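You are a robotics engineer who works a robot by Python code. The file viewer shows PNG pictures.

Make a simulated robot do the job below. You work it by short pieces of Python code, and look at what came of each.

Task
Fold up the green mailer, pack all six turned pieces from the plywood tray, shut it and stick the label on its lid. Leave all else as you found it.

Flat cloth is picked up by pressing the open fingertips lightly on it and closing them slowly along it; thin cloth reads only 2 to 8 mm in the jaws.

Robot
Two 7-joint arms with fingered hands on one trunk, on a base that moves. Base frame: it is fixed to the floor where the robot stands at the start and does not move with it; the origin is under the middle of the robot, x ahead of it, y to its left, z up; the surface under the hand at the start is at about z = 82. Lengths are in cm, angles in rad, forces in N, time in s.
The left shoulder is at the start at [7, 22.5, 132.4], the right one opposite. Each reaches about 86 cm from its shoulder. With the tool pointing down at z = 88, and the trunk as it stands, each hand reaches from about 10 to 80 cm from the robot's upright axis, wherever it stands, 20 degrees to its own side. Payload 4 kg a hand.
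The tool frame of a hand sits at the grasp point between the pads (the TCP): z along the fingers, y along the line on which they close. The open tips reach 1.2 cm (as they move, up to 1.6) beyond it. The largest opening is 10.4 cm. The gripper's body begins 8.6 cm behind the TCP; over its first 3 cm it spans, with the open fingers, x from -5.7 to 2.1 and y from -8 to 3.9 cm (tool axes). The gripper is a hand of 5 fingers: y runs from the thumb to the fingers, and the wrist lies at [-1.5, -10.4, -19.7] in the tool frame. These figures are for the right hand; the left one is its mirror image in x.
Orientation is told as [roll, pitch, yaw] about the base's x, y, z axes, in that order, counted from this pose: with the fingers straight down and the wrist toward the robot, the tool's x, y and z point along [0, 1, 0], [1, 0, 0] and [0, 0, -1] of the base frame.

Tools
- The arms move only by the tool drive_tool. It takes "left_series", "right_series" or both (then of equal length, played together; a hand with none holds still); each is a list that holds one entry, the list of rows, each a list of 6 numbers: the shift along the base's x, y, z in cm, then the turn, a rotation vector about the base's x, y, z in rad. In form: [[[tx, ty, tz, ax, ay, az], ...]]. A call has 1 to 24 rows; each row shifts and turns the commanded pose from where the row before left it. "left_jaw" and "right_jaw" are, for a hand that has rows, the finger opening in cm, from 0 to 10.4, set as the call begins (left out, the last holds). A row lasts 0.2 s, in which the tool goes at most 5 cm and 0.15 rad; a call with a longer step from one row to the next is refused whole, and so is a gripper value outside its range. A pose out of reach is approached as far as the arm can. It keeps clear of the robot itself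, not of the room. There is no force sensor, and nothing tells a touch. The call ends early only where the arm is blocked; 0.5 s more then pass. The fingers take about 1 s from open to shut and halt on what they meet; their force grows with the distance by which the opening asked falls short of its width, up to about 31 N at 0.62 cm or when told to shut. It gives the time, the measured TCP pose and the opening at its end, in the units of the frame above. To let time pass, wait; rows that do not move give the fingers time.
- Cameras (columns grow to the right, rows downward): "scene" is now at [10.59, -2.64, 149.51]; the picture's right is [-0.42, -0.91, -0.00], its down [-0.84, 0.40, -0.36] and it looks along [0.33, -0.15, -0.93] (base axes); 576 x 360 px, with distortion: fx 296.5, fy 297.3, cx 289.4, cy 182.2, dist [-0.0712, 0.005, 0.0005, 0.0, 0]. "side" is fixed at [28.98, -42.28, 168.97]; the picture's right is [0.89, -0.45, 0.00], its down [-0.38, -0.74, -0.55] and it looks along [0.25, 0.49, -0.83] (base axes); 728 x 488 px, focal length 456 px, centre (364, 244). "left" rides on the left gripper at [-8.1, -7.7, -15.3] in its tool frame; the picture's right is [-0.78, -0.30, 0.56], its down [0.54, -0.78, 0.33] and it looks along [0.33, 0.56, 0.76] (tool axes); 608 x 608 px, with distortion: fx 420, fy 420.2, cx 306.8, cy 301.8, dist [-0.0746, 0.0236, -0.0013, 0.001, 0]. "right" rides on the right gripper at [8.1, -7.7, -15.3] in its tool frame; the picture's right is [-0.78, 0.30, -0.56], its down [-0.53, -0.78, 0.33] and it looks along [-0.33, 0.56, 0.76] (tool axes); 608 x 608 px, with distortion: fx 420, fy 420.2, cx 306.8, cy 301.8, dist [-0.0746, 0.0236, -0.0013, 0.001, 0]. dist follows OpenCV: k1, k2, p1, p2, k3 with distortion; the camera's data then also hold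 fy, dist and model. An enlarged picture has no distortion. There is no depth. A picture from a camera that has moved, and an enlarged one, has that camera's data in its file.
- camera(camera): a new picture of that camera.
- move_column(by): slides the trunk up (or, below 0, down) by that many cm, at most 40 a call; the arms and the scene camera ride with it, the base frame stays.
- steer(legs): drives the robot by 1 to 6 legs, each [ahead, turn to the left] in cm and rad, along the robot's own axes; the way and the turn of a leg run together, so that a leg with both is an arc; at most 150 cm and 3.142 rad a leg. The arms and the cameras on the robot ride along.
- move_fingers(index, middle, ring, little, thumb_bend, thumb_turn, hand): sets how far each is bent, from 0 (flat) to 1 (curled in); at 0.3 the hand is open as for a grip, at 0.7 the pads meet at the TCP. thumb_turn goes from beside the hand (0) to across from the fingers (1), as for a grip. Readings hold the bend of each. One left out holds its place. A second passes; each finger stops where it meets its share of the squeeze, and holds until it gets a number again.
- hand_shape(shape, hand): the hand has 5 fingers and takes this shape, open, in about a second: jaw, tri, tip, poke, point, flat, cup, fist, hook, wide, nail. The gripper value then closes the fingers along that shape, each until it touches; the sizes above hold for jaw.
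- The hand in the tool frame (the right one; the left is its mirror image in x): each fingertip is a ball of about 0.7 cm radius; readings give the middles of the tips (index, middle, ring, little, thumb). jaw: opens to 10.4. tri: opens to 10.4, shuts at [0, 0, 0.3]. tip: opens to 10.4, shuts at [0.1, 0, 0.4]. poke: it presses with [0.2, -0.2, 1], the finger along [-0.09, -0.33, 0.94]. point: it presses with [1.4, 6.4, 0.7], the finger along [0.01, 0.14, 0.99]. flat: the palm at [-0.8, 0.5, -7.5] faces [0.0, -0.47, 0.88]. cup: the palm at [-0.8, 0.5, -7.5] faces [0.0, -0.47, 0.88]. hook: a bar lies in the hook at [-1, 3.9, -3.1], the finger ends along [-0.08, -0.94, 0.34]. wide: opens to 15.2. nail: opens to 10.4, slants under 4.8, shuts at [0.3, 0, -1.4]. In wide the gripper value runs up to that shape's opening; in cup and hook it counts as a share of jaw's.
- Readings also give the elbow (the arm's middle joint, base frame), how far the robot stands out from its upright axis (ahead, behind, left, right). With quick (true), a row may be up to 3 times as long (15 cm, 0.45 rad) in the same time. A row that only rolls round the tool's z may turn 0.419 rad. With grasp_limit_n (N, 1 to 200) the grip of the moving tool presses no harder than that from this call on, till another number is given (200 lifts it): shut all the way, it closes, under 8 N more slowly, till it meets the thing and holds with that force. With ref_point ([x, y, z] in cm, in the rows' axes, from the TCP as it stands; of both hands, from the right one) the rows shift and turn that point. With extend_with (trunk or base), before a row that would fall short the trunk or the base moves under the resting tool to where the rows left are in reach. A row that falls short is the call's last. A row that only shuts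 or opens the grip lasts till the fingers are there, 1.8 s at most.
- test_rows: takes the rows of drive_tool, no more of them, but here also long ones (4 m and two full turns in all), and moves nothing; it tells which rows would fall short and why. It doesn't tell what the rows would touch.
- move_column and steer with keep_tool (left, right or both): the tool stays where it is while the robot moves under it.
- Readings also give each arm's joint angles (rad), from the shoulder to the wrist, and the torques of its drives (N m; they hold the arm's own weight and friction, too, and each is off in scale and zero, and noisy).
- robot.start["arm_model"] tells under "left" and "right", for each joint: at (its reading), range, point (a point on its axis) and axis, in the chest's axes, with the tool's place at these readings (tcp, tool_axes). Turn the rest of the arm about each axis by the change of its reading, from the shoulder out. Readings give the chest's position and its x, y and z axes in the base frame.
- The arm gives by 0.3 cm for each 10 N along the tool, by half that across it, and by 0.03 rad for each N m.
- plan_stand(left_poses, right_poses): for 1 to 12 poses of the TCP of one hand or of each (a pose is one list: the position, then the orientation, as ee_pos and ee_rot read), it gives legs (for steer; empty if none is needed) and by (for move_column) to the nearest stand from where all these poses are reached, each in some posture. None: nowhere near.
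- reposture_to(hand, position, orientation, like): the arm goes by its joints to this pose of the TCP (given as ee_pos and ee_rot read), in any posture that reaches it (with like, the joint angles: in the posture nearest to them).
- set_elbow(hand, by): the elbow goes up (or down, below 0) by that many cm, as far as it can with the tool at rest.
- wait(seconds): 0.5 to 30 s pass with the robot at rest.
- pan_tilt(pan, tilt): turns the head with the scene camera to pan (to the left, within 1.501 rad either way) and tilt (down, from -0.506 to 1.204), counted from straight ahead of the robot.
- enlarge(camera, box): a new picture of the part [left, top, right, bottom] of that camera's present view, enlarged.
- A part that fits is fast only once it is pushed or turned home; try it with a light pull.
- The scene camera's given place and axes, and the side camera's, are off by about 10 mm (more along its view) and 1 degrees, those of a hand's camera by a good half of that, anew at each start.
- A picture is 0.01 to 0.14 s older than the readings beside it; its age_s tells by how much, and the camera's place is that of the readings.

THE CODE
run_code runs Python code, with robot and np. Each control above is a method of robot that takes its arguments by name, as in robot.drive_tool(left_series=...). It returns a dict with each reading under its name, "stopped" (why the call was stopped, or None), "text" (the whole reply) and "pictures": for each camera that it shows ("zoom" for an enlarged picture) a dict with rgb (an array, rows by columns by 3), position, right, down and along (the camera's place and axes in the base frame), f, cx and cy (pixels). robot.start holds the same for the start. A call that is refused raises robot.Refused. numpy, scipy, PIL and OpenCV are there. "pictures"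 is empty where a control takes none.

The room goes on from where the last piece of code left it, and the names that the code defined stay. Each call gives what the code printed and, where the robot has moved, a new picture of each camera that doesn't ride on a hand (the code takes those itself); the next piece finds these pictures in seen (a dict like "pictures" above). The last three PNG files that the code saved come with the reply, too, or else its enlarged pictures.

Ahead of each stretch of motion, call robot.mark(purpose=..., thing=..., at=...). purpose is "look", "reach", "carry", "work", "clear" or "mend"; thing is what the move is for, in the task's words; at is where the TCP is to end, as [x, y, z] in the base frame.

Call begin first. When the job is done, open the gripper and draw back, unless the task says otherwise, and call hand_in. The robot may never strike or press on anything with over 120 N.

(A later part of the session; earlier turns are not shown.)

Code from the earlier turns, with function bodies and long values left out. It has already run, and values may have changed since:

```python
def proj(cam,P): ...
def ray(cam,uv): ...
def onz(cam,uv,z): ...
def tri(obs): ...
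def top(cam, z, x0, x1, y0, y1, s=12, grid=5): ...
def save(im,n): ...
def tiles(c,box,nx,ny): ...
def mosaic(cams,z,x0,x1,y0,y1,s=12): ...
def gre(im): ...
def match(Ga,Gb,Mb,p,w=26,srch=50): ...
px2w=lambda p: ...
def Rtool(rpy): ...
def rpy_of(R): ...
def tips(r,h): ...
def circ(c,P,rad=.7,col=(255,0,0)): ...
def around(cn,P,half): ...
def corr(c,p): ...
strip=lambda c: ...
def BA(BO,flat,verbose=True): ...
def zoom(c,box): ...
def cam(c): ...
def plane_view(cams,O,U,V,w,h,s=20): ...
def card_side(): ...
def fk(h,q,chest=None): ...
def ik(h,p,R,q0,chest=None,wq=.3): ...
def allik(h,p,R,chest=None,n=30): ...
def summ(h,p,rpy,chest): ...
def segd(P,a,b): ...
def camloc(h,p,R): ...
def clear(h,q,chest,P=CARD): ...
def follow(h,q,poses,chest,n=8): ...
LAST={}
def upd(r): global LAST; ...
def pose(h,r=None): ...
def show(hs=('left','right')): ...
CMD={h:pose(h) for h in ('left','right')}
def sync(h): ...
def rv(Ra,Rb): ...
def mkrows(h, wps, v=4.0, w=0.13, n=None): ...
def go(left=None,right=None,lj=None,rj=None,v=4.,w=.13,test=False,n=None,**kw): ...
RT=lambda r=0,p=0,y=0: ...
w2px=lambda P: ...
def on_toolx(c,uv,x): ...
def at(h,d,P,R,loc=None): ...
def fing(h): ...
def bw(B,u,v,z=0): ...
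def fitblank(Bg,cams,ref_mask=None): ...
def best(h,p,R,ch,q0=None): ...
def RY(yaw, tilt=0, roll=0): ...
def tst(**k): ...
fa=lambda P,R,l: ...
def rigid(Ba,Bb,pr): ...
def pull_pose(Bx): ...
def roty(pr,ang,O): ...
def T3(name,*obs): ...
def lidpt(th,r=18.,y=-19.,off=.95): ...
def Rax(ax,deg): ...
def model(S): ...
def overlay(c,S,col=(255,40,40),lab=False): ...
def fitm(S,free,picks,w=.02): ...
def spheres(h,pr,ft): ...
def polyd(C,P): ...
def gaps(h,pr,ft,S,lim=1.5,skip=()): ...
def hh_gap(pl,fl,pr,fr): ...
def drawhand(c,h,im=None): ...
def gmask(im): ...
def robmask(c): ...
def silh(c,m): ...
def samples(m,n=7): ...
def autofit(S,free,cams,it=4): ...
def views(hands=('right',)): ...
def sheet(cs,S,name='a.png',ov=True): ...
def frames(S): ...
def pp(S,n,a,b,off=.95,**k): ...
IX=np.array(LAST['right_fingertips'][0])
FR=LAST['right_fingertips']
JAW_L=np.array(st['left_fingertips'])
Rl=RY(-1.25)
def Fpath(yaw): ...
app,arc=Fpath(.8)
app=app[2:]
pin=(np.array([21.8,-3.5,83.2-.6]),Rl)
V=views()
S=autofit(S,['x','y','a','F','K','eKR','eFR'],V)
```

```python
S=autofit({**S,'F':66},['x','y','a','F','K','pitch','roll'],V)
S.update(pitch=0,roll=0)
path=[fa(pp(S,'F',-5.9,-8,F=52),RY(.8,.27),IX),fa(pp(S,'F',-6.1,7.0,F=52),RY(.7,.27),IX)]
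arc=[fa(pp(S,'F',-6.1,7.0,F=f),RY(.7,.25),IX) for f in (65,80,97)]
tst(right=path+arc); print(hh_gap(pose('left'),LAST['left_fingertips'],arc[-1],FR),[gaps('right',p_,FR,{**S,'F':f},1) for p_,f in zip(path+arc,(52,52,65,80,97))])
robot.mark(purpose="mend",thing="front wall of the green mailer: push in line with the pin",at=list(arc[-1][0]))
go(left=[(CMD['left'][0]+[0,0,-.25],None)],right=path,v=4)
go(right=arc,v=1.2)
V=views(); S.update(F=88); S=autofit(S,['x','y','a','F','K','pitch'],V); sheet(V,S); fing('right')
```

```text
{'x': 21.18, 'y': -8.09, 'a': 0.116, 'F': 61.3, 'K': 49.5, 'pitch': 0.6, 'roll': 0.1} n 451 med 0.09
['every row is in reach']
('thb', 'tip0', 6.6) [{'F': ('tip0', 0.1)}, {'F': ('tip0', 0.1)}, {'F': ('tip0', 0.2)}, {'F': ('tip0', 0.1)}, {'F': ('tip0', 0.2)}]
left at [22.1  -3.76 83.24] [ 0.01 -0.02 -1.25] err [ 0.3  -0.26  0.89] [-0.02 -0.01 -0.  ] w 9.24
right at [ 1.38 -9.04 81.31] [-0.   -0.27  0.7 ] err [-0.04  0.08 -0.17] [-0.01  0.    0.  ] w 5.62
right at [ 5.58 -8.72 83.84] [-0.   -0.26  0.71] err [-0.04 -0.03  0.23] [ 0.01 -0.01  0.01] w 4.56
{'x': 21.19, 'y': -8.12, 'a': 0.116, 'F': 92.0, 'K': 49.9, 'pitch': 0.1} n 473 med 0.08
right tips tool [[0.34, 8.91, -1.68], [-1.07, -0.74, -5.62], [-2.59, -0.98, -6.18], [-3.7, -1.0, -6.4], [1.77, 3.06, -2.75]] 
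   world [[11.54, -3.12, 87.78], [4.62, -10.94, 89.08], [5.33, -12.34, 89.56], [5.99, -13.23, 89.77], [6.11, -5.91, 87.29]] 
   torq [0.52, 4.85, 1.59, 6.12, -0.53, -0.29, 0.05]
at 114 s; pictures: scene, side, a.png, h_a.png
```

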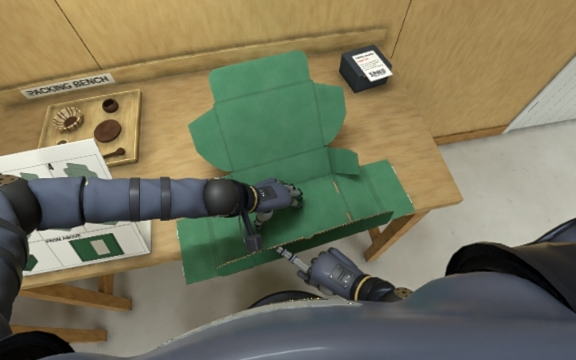

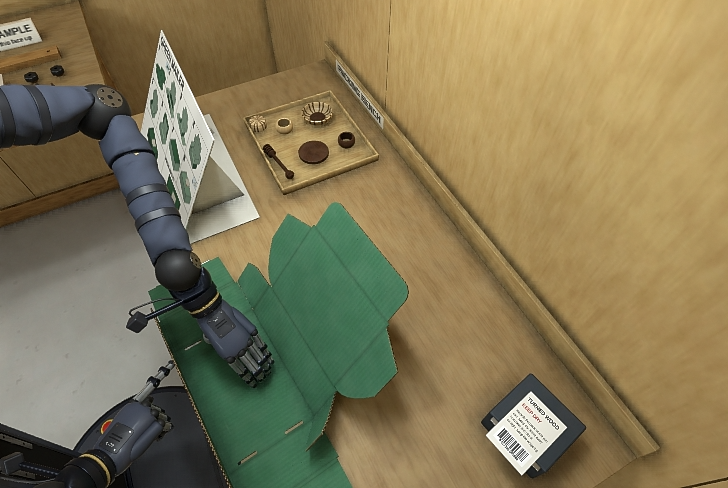

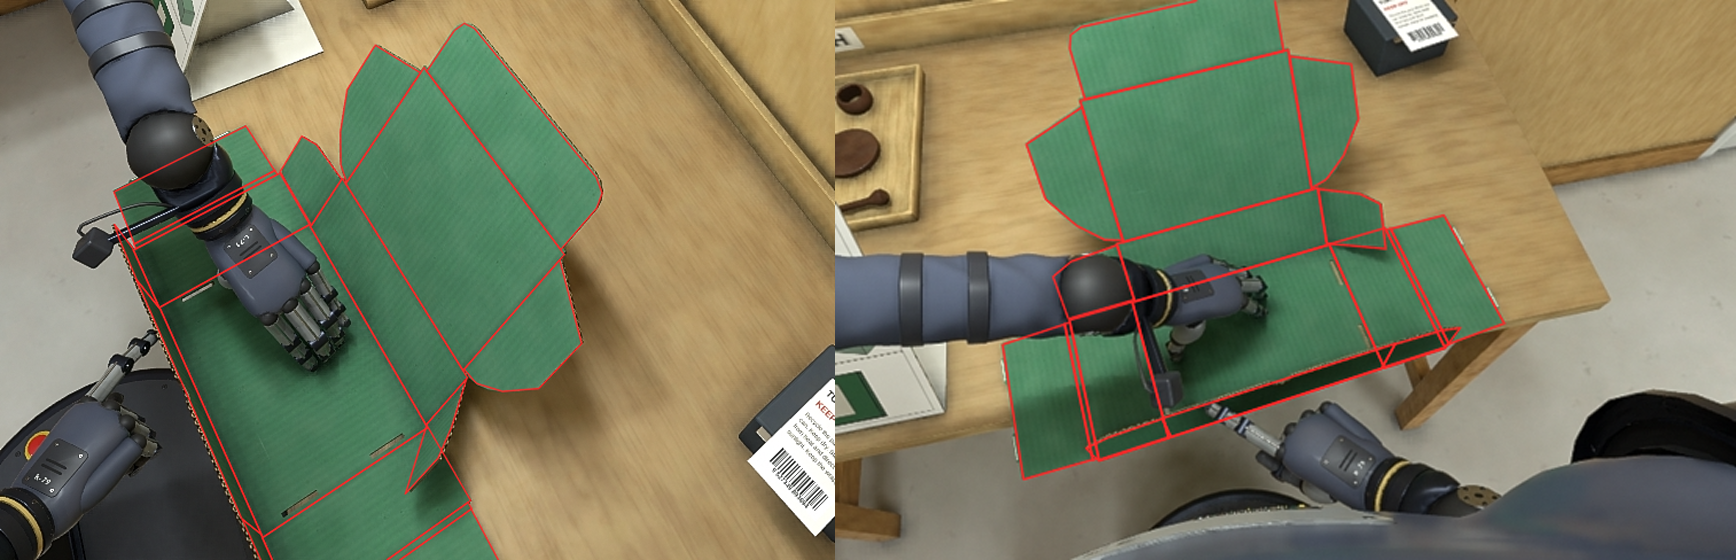

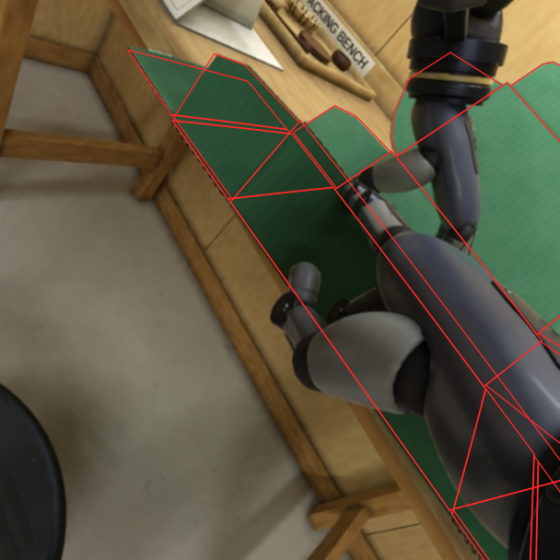

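```python
S.update(F=52,K=50)
path=[fa(pp(S,'F',-5.9,5.0,F=75),RY(.7,.25),IX),fa(pp(S,'F',-5.5,1,1.2,F=50),RY(.75,.25),IX),fa(pp(S,'F',-4.6,-8,1.8,F=45),RY(.85,.25),IX),fa(pp(S,'eFR',-4.2,-6.0,1.9,F=48),RY(1.0,.2),IX)]
tst(right=path); print([gaps('right',p_,FR,S,1) for p_ in path[1:]])
robot.mark(purpose="reach",thing="right front ear of the green mailer",at=list(path[-1][0]))
go(right=path,v=4)
V=views(); S=autofit(S,['x','y','a','F','K','eFR'],V); sheet(V,S); fing('right'); show()
```

```text
['every row is in reach']
[{'F': ('tip0', 0.6)}, {}, {}]
right at [  6.85 -36.34  79.61] [-0.  -0.2  1. ] err [ 0.16  0.07 -0.09] [ 0. -0. -0.] w 5.06
{'x': 21.52, 'y': -8.1, 'a': 0.138, 'F': 44.6, 'K': 49.6, 'eFR': 0.9} n 448 med 0.09
right tips tool [[1.22, 9.59, -2.54], [-1.07, -0.74, -5.62], [-2.59, -0.98, -6.18], [-3.7, -1.0, -6.4], [1.77, 3.06, -2.75]] 
   world [[10.63, -28.2, 84.02], [6.74, -38.47, 84.97], [7.83, -39.59, 85.47], [8.72, -40.24, 85.69], [6.68, -33.32, 82.91]] 
   torq [-0.3, 6.87, 3.43, 2.78, 0.39, -0.27, -0.17]
left [22.2, -3.74, 83.46] [0.003, -0.018, -1.244] w 9.34 jaw elbow [18.19, 34.88, 115.77] q [ 1.02  0.45 -1.9   1.77  0.56 -0.56  0.55]
right [6.85, -36.34, 79.61] [-0.002, -0.202, 0.999] w 5.06 fingers elbow [-20.58, -50.34, 120.0] q [-0.89  1.    0.03  1.71  2.27 -0.62 -1.98]
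chest [-14.96, 0.04, 132.36] card clearance 9.9 t 118.6
at 120 s; pictures: scene, side, a.png, h_a.png
```

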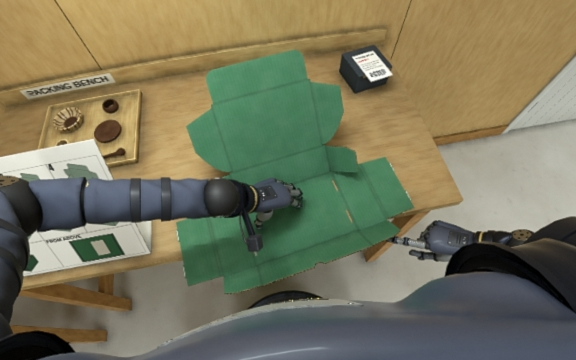

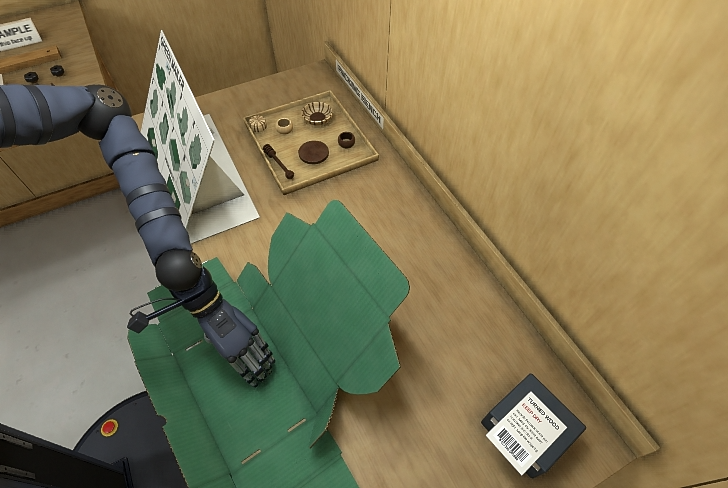

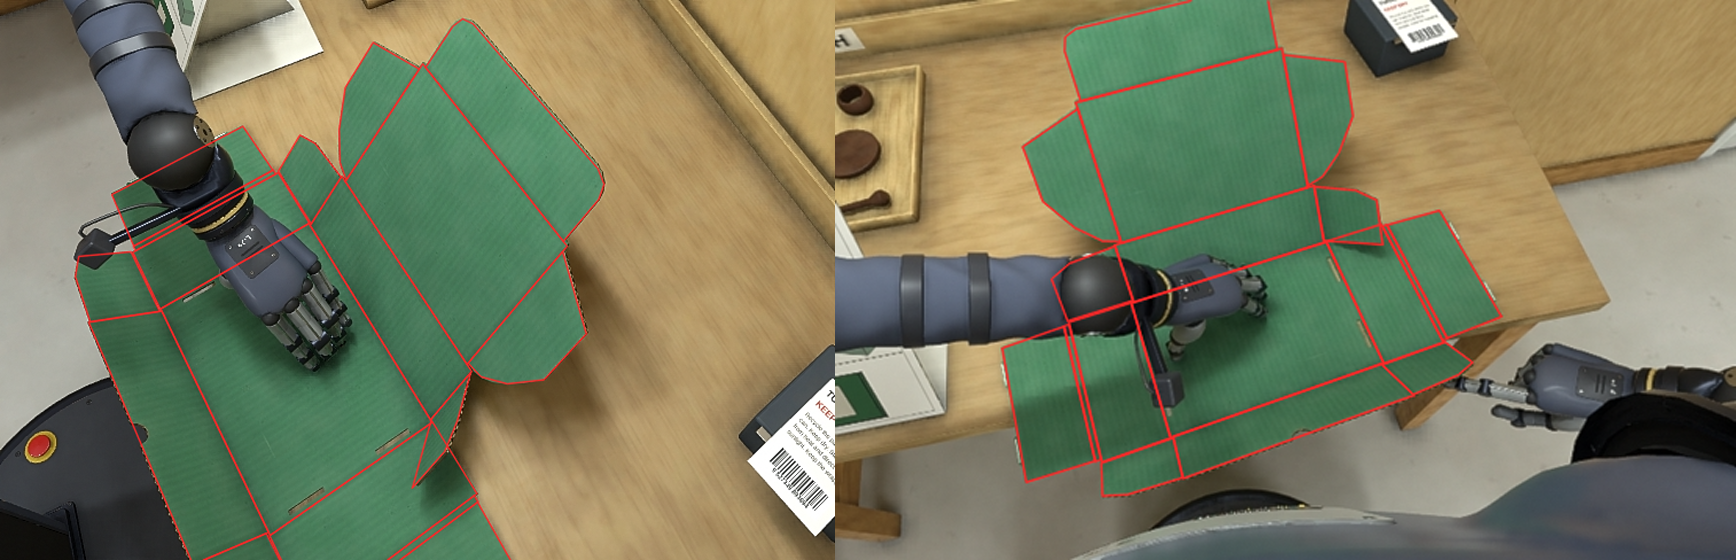

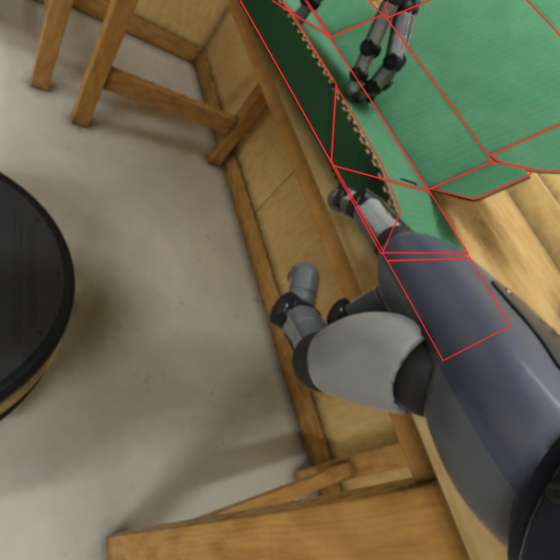

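```python
st_=[(0,1.4,1.1,.2),(20,.95,1.2,.2),(45,.95,1.35,.15),(70,.95,1.5,.1),(95,.95,1.6,.05),(118,.95,1.65,0),(138,.95,1.65,-.1)]
path=[]
for e,o,a,b in st_:
    p_=fa(pp(S,'eFR',-3.8,-6.1,o,eFR=e),RY(a,b),IX); path.append(p_); print(e,gaps('right',p_,FR,{**S,'eFR':e},1.2),hh_gap(pose('left'),LAST['left_fingertips'],p_,FR))
tst(right=path)
robot.mark(purpose="work",thing="right front ear of the green mailer",at=list(path[-1][0]))
go(right=path,v=1.8)
V=views(); S.update(eFR=138); S=autofit(S,['x','y','a','F','K','eFR'],V); sheet(V,S)
```

```text
0 {'eFR': ('tip0', 0.6)} ('f0', 'tip0', 20.7)
20 {'eFR': ('tip0', 0.1)} ('f0', 'tip0', 19.5)
45 {'eFR': ('tip0', 0.1)} ('f0', 'tip0', 17.7)
70 {'eFR': ('tip0', 0.1)} ('f0', 'tip0', 15.5)
95 {'eFR': ('tip0', 0.1)} ('f0', 'tip0', 13.2)
118 {'eFR': ('tip0', 0.2)} ('f0', 'tip0', 11.5)
138 {'eFR': ('tip0', 0.2)} ('f0', 'tip0', 10.6)
['every row is in reach']
right at [ 16.71 -27.73  86.65] [0.   0.1  1.65] err [-0.02 -0.02 -0.13] [0. 0. 0.] w 4.6
{'x': 21.53, 'y': -8.1, 'a': 0.138, 'F': 44.7, 'K': 49.6, 'eFR': 152.6} n 444 med 0.08
at 127 s; pictures: scene, side, a.png, h_a.png
```

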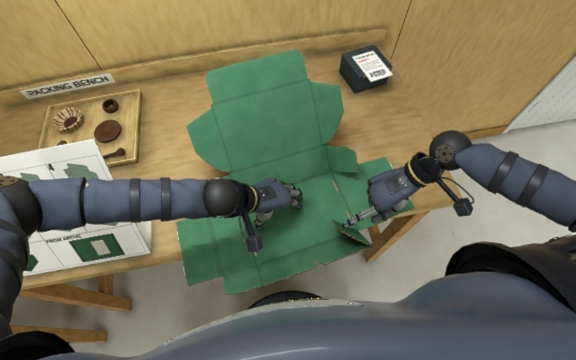

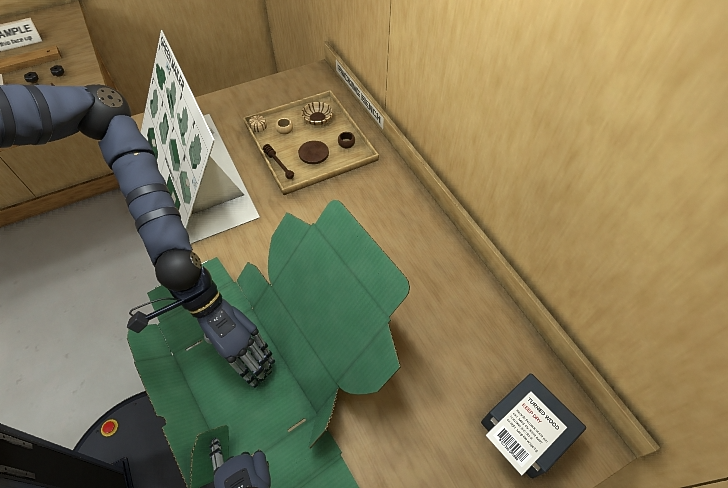

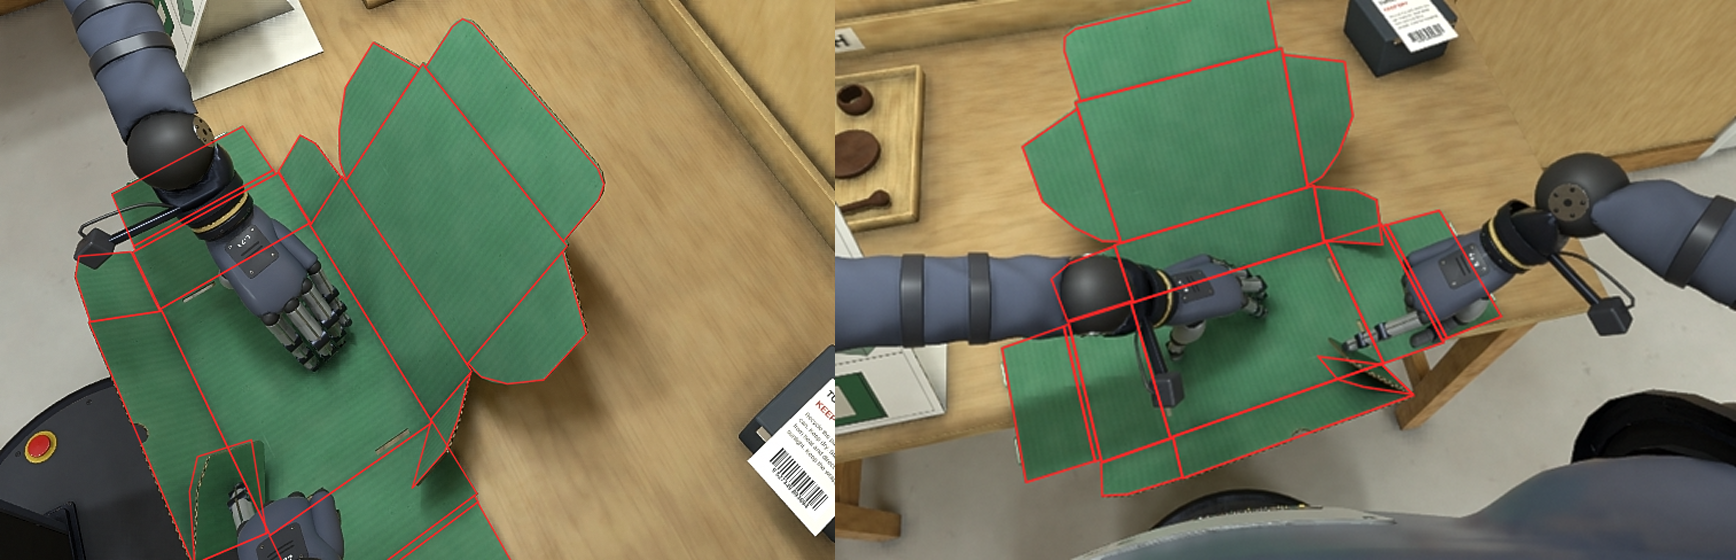

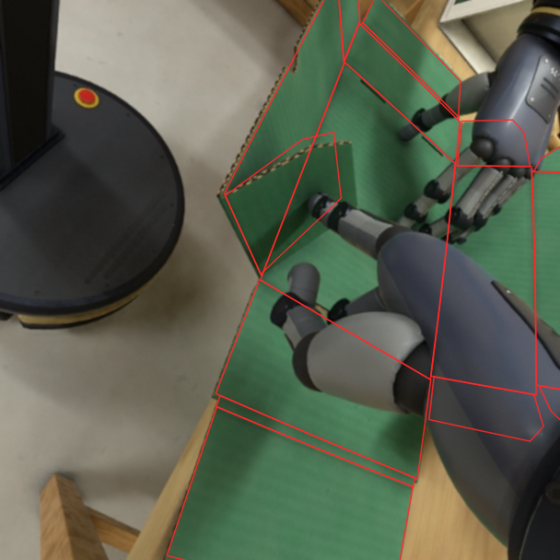

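```python
Rp=RY(.8,-.35)
P0=pp(S,'iR',9.7,-4.2,0); P0[2]=82.7
back=[fa(pp(S,'eFR',-3.8,-6.1,1.3,eFR=e),RY(a,b),IX) for e,a,b in((110,1.6,-.05),(80,1.5,-.1),(50,1.35,-.15))]
path=back+[fa(P0+[-4,0,5],Rp,IX),fa(P0+[0,0,2],Rp,IX)]
S2={**S,'eFR':66}; print([gaps('right',p_,FR,S2,1.2) for p_ in path[2:]],gaps('right',fa(P0,Rp,IX),FR,S2,1.2)); tst(right=path+[fa(P0,Rp,IX)])
robot.mark(purpose="mend",thing="green mailer: turn it square to the bench edge",at=list(fa(P0-[4.5,0,0],Rp,IX)[0]))
go(right=path,v=4)
go(left=[(CMD['left'][0]+[0.2,-.1,.45],None)],right=[fa(P0-[0,0,.15],Rp,IX)],v=1)
fing('right')
go(right=[fa(P0+[-4.9,-.3,-.15],Rp,IX)],v=1.2); fing('right')
V=views(); S.update(eFR=66,a=.02,x=21); S=autofit(S,['x','y','a','F','K','eFR'],V); sheet(V,S)
```

```text
[{}, {}, {}] {'iR': ('tip0', 0.8), 'table': ('tip0', 0.0)}
['every row is in reach']
right at [ 28.62 -40.28  85.74] [0.   0.35 0.8 ] err [ 0.02 -0.09  0.03] [-0.  0.  0.] w 5.1
left at [22.26 -3.66 83.32] [ 0.   -0.02 -1.25] err [ 0.26 -0.06  0.52] [-0.02 -0.01  0.  ] w 9.37
right at [ 28.68 -40.34  83.44] [0.   0.35 0.81] err [ 0.08 -0.15 -0.12] [0. 0. 0.] w 5.28
right tips tool [[1.17, 9.95, -2.69], [-1.07, -0.74, -5.62], [-2.59, -0.98, -6.18], [-3.7, -1.0, -6.4], [1.77, 3.06, -2.75]] 
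   world [[34.96, -32.13, 82.57], [30.31, -40.21, 88.97], [31.38, -41.29, 89.58], [32.22, -42.02, 89.79], [30.05, -36.37, 84.98]] 
   torq [9.27, 10.24, 5.04, 2.98, 0.04, 0.45, -0.09]
right at [ 23.78 -40.42  83.56] [-0.    0.34  0.8 ] err [ 0.08  0.07 -0.  ] [ 0. -0. -0.] w 5.18
right tips tool [[1.6, 9.78, -2.68], [-1.07, -0.74, -5.62], [-2.59, -0.98, -6.18], [-3.7, -1.0, -6.4], [1.77, 3.06, -2.75]] 
   world [[29.68, -32.06, 82.77], [25.38, -40.3, 89.1], [26.45, -41.38, 89.71], [27.28, -42.12, 89.92], [25.17, -36.45, 85.11]] 
   torq [6.03, 11.46, 4.24, 2.51, 0.07, 0.09, -0.18]
{'x': 20.9, 'y': -7.69, 'a': 0.055, 'F': 43.0, 'K': 48.3, 'eFR': 72.2} n 443 med 0.08
at 135 s; pictures: scene, side, a.png, h_a.png
```

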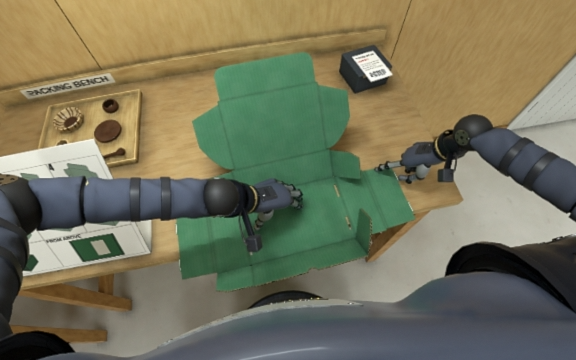

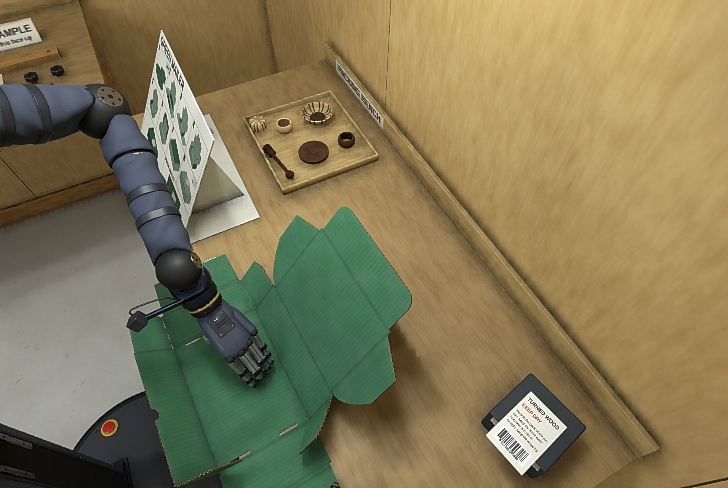

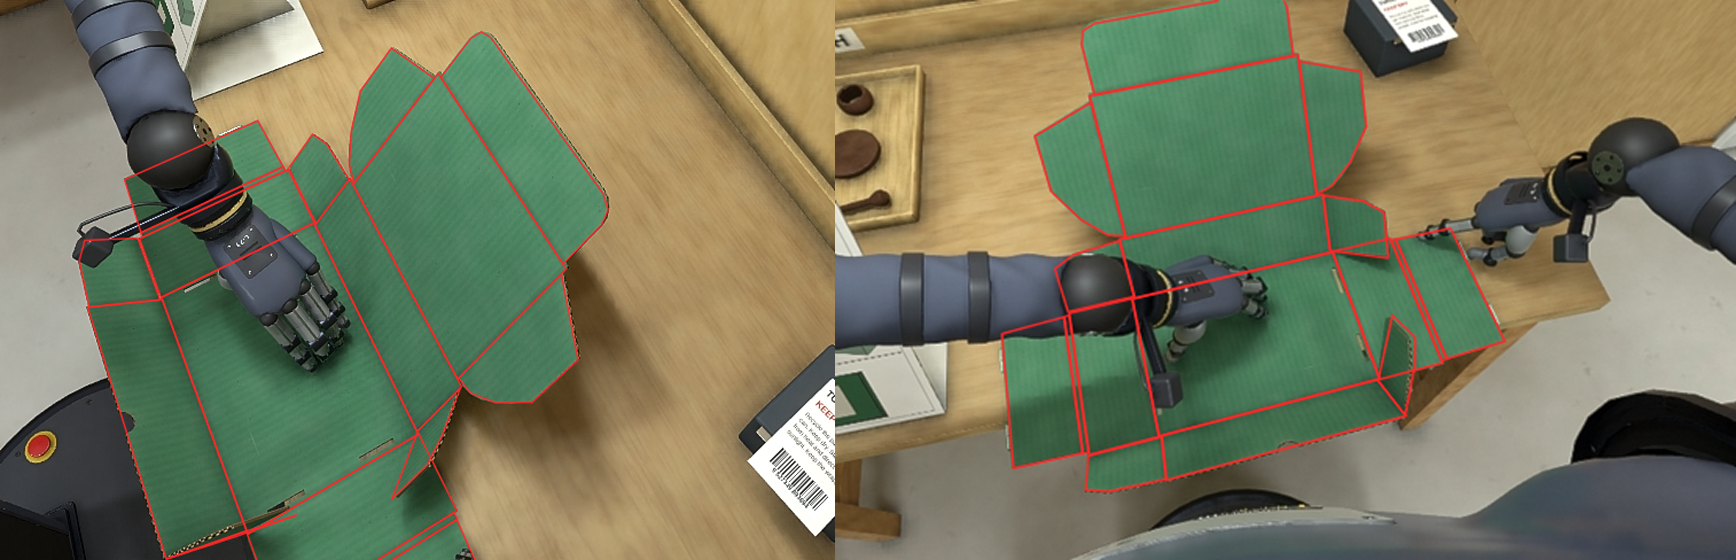

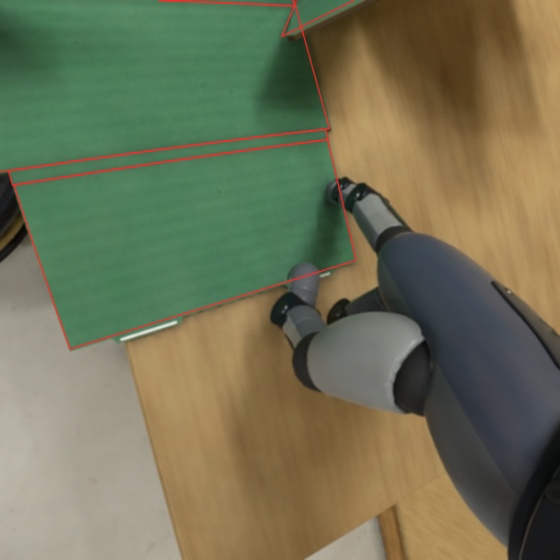

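```python
R1=RY(.7,.42); d=np.array([np.cos(.7),np.sin(.7),0]); P0=pp(S,'SR',-6.9,-6.3,1.45)
app=[fa(tips(LAST,'right')[0]+[-.5,0,3],Rp,IX),fa((16,-31,87),RY(.75,.15),IX),fa(P0-d*6+[0,0,4.5],R1,IX),fa(P0-d*5,R1,IX),fa(P0,R1,IX)]
sch=[(15,-6.6,.72,.4),(35,-5,.85,.28),(55,-3,1.05,.2),(75,-1.5,1.25,.25),(95,-1,1.35,.35),(115,-1,1.4,.35)]
arc=[fa(pp(S,'SR',u,-6.4,SR=s),RY(a,b),IX) for s,u,a,b in sch]
print([gaps('right',p_,FR,S,1.) for p_ in app])
for (s,*_),p_ in zip(sch,arc): print(s,gaps('right',p_,FR,{**S,'SR':s},1.,('eFR','eKR')))
print(gaps('left',pose('left'),LAST['left_fingertips'],{**S,'SR':115,'eFR':140,'eKR':140},3)); tst(right=app+arc)
robot.mark(purpose="reach",thing="underside of the mailer's right side wall",at=list(app[-1][0]))
go(left=[(CMD['left'][0]+[0,0,-.45],None)],right=app[:4],v=3.5)
go(right=app[4:],v=2.5)
robot.mark(purpose="work",thing="right side wall of the green mailer",at=list(arc[-1][0]))
go(right=arc[:3],v=1.8)
V=views(); S.update(SR=55); S=autofit(S,['x','y','a','F','K','SR','pR','eFR','eKR'],V); sheet(V,S)
```

```text
[{}, {}, {}, {}, {'SR': ('f0', 0.1), 'pR': ('f0', 0.1), 'iR': ('f0', 0.4)}]
15 {'SR': ('f0', -0.1), 'pR': ('f0', -0.1), 'iR': ('f0', 0.1)}
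35 {'SR': ('tip0', 0.1), 'pR': ('f0', 0.3), 'iR': ('f0', 0.4)}
55 {'SR': ('tip0', 0.2), 'pR': ('tip0', 0.7), 'iR': ('f0', 0.9)}
75 {'SR': ('tip0', 0.2), 'pR': ('tip0', 0.9)}
95 {'SR': ('tip0', 0.2), 'pR': ('tip0', 0.9)}
115 {'SR': ('tip0', 0.1), 'pR': ('tip0', 0.9)}
{'floor': ('tip4', -0.0), 'K': ('tip2', 2.4), 'SL': ('tip4', 2.8), 'table': ('tip4', 0.3)}
['every row is in reach']
left at [21.96 -3.64 83.32] [ 0.   -0.03 -1.26] err [-0.04 -0.04  0.97] [-0.03 -0.01 -0.01] w 9.55
right at [  6.38 -36.62  74.43] [-0.   -0.42  0.7 ] err [ 0.36 -0.09 -0.13] [-0. -0.  0.] w 5.03
right at [  9.96 -33.47  74.45] [-0.   -0.42  0.7 ] err [ 0.12 -0.16 -0.11] [-0. -0.  0.] w 5.64
right at [ 15.48 -33.86  82.48] [-0.01 -0.2   1.05] err [ 0.09 -0.17 -0.09] [-0. -0. -0.] w 4.77
{'x': 21.13, 'y': -7.74, 'a': 0.069, 'F': 42.5, 'K': 42.7, 'SR': 48.1, 'pR': 14.9, 'eFR': 71.8, 'eKR': 61.0} n 475 med 0.11
at 144 s; pictures: scene, side, a.png, h_a.png
```

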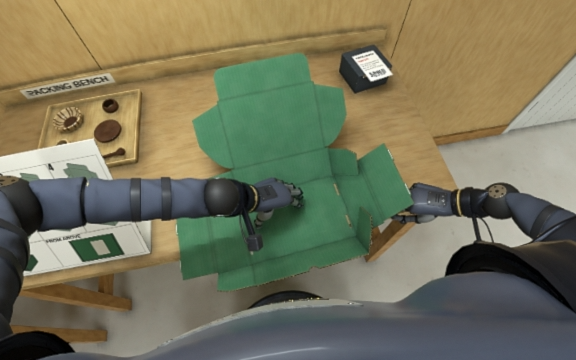

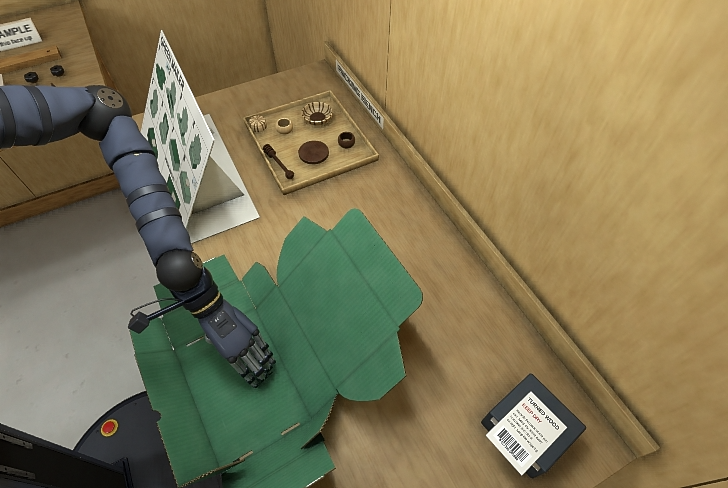

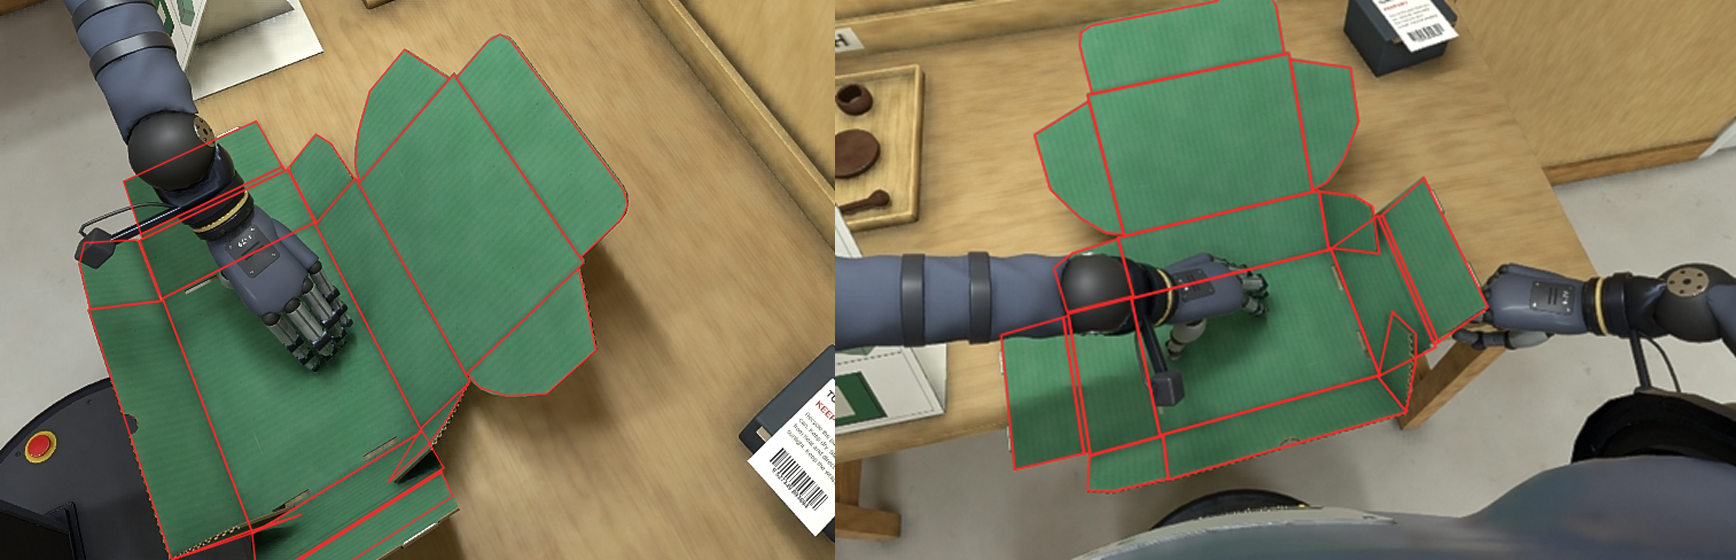

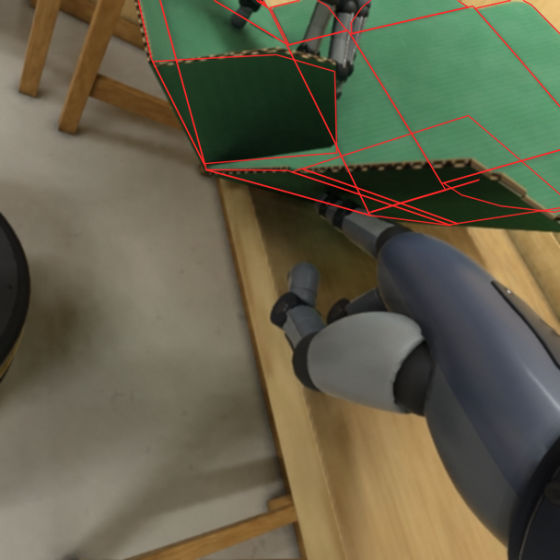

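```python
S.update(pR=0)
arc=[fa(pp(S,'SR',u,-6.4,SR=s),RY(a,b),IX) for s,u,a,b in [(75,-1.0,1.25,.3),(95,0,1.35,.42),(117,0,1.4,.42)]]
go(right=arc,v=1.6)
V=views(); S.update(SR=112,eFR=125,eKR=125); S=autofit(S,['x','y','a','F','K','SR'],V); sheet(V,S); fing('right')
```

```text
right at [ 21.89 -27.04  82.03] [ 0.   -0.42  1.41] err [ 0.22 -0.43 -0.13] [0.   0.   0.01] w 5.8
{'x': 21.0, 'y': -7.71, 'a': 0.064, 'F': 43.3, 'K': 38.8, 'SR': 106.6} n 539 med 0.1
right tips tool [[0.56, 10.21, -3.26], [-1.07, -0.74, -5.62], [-2.59, -0.98, -6.18], [-3.7, -1.0, -6.4], [1.77, 3.06, -2.75]] 
   world [[22.63, -19.08, 89.19], [22.47, -30.15, 86.85], [23.9, -30.84, 87.26], [24.98, -31.12, 87.46], [20.41, -25.11, 85.79]] 
   torq [6.89, 7.31, 3.63, 5.3, 1.2, -0.83, -0.13]
at 150 s; pictures: scene, side, a.png, h_a.png
```

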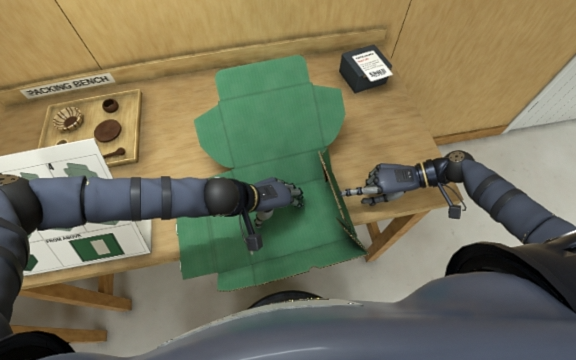

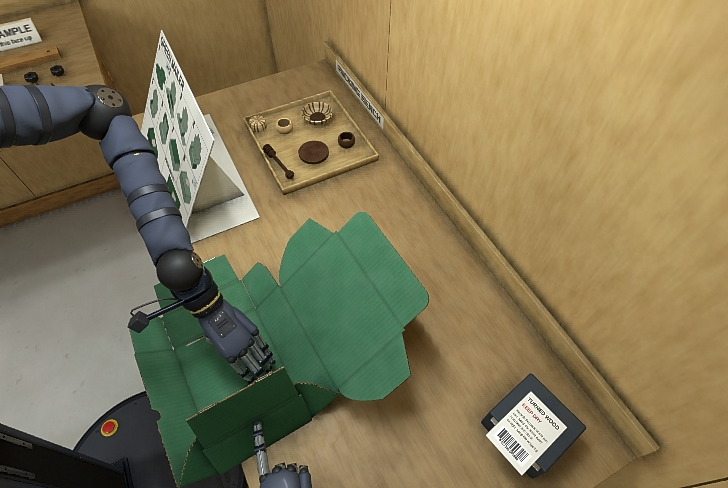

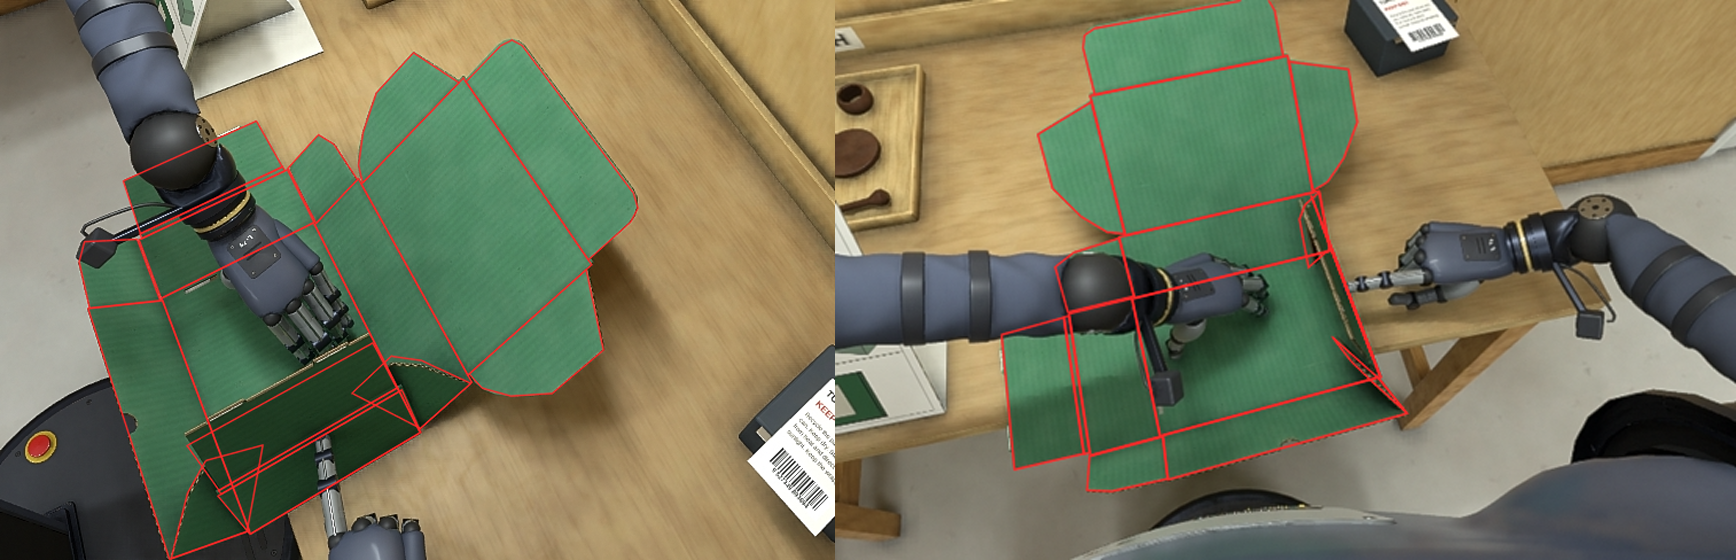

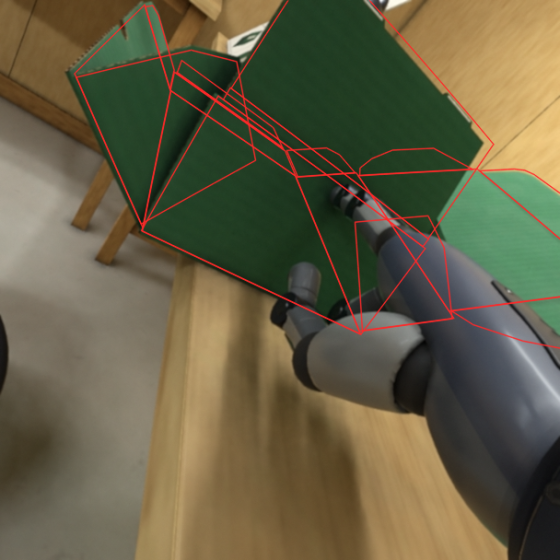

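```python
S.update(SR=55,K=41,eFR=72,eKR=68)
FL=(np.array(FR)*[-1,1,1]); FL[0]=[-1.15,9.66,-2.45]; FR=(FL*[-1,1,1]); IXL=FL[0]; IX=FR[0]
def gap1(h,pr,ft,S,n):
    C,r,nm=spheres(h,pr,ft); return (polyd(C,model(S)[n])-r-.1).min()
def touch(h,pr,ft,S,n,d,g=.1):
    p=pr[0]-np.array(d)*3
    for i in range(120):
        if gap1(h,(p,pr[1]),ft,S,n)<=g: break
        p=p+np.array(d)*.05
    return (p,pr[1])
def earrod(S,yaw,tilt):
    out=[]
    for e in (0,20,40,60,80,100,120,138):
        S2={**S,'eKL':e}; Rf,t=frames(S2)['eKL']; P=t+Rf@np.array([4.6 if e<50 else 4.0,7.0 if e<50 else 6.5,0]); n=Rf[:,2].copy()
        if e<100: n[2]=0
        n/=np.linalg.norm(n); P=P-n*.9; P[2]-=(1.0 if e<70 else .5 if e<100 else 0)
        out.append((e,touch('left',fa(P,RY(yaw,tilt),IXL),FL,S2,'eKL',n,.1 if e else .7)))
    return out
for yaw,tilt in ((-.3,-.95),(-.7,-.95),(-.7,-1.05)):
    pe=earrod(S,yaw,tilt); print(yaw,tilt); W_=[((24,4,92),RY(-1,-.2)),(pe[0][1][0]+[0,0,6],pe[0][1][1])]+[p for _,p in pe]; tst(left=W_)
    o=follow('left',np.array(LAST['left_joint angles']),W_,LAST['chest position'],2)[1::2]
    print([round(clear('left',q,LAST['chest position']),1) for q,_,_ in o],o[2][0],o[2][1])
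for e,p_ in pe: print(e,(p_[0]+p_[1]@IXL).round(1),gaps('left',p_,FL,{**S,'eKL':e},1.2))
```

```text
-0.3 -0.95
['every row is in reach']
[np.float64(11.9), np.float64(7.7), np.float64(3.8), np.float64(5.0), np.float64(6.8), np.float64(8.2), np.float64(9.9), np.float64(10.9), np.float64(11.1), np.float64(11.0)] [ 1.27  0.52 -1.8   1.41  1.55 -1.41  0.61] 5.033443759279138e-05
-0.7 -0.95
['every row is in reach']
[np.float64(11.9), np.float64(8.5), np.float64(4.7), np.float64(5.7), np.float64(7.4), np.float64(8.8), np.float64(10.5), np.float64(11.5), np.float64(11.8), np.float64(11.7)] [ 1.31  0.47 -1.85  1.38  1.48 -1.43  0.25] 5.1713982330418693e-05
-0.7 -1.05
['every row is in reach']
[np.float64(11.9), np.float64(8.9), np.float64(5.4), np.float64(6.1), np.float64(7.6), np.float64(8.8), np.float64(10.4), np.float64(11.5), np.float64(11.9), np.float64(12.0)] [ 1.3   0.39 -1.85  1.26  1.52 -1.54  0.21] 5.925110689206254e-05
0 [34.8 13.  84.2] {'eKL': ('f0', 0.7)}
20 [32.1 13.4 86.1] {'eKL': ('f0', 0.1)}
40 [30.1 12.6 87.6] {'eKL': ('f0', 0.1)}
60 [28.5 10.7 88.1] {'eKL': ('f0', 0.1)}
80 [27.6  8.1 89.2] {'eKL': ('f0', 0.1)}
100 [27.5  5.2 89.8] {'eKL': ('tip0', 0.1)}
120 [28.   3.  89.4] {'eKL': ('tip0', 0.1)}
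138 [28.8  1.3 88.6] {'eKL': ('tip0', 0.1)}
at 156 s; pictures: scene, side
```

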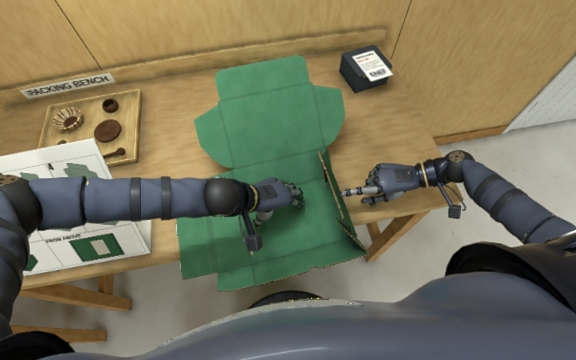

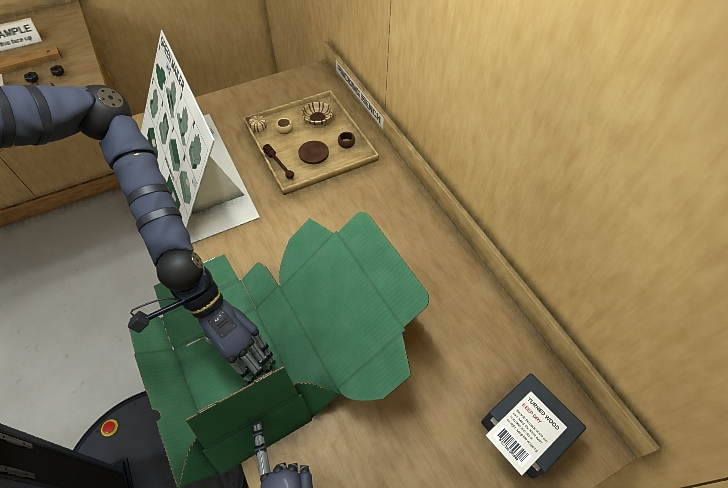

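```python
Sx={**S,'SR':55}
rp=[fa(pp(S,'SR',0,-6.4,1.0,SR=s),RY(1.4,b),IX) for s,b in ((90,.4),(68,.3))]+[fa(pp(S,'SR',0,-7,2.2,SR=50),RY(1.4,.2),IX),fa(pp(S,'SR',0,-18.5,2.5,SR=52),RY(1.35,.1),IX)]
RpinR=RY(1.25); Bq=dict(c=np.array([S['x'],S['y']]),a=S['a'])
rp2=[((21,-34,101),RpinR),(bw(Bq,.3,-4.2,18.5),RpinR)]
print([gaps('right',p_,FR,Sx,1.5) for p_ in rp[2:]+rp2]); tst(right=rp+rp2)
robot.mark(purpose="clear",thing="right side wall of the green mailer",at=list(rp[-1][0]))
go(right=rp,v=4)
V=views(()); S=autofit(S,['x','y','a','F','K','SR'],V)
lp=[(CMD['left'][0]+[0,0,4],None),((23,7,93),RY(-1.0,-.4))]
print([gaps('left',p_ if p_[1] is not None else (p_[0],CMD['left'][1]),JAW_L,S,1.5) for p_ in lp],hh_gap(lp[-1],JAW_L,rp2[-1],FR))
robot.mark(purpose="reach",thing="floor of the green mailer (right hand) and its left back ear (left hand)",at=list(bw(Bq,.3,-4.2,1)))
go(left=lp,right=rp2)
upd(robot.hand_shape(shape='jaw',hand='right')); upd(robot.hand_shape(shape='point',hand='left')); upd(robot.move_fingers(index=0,hand='left')); show(); print(LAST['left_fingertips'])
V=views(('left',)); S=autofit(S,['x','y','a','F','K','SR'],V); sheet(V,S)
```

```text
[{'table': ('f1', 1.3)}, {}, {}, {}]
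['every row is in reach']
right at [ 21.82 -43.55  91.86] [-0.   -0.1   1.35] err [ 0.08 -0.09  0.02] [-0. -0.  0.] w 5.03
{'x': 21.07, 'y': -7.72, 'a': 0.065, 'F': 42.7, 'K': 38.2, 'SR': 49.3} n 440 med 0.1
[{}, {}] ('palm', 'tip0', 5.1)
left at [22.94  7.14 93.  ] [-0.   0.4 -1. ] err [-0.06  0.14  0.  ] [-0.  0.  0.] w 10.27
right at [ 21.77 -11.78 100.89] [ 0.   -0.    1.25] err [0.2  0.11 0.14] [0. 0. 0.] w 5.02
left [22.98, 7.12, 93.0] [-0.002, 0.4, -0.998] w 5.0 fingers elbow [20.05, 38.62, 125.88] q [ 1.37  0.57 -1.92  2.01  1.06 -1.03  0.6 ]
right [21.79, -11.83, 100.87] [0.002, -0.004, 1.25] w 10.33 jaw elbow [16.42, -39.78, 145.68] q [-1.    2.56  0.36  2.29  2.88  0.14 -1.29]
chest [-14.83, -0.06, 132.25] card clearance 12.4 t 167.5
[[-1.19, 9.49, -2.44], [1.03, -0.71, -5.71], [2.54, -1.06, -6.27], [3.61, -1.03, -6.51], [-1.85, 3.01, -2.48]]
{'x': 21.1, 'y': -7.66, 'a': 0.064, 'F': 42.4, 'K': 38.2, 'SR': 49.5} n 402 med 0.09
at 168 s; pictures: scene, side, a.png, h_a.png
```

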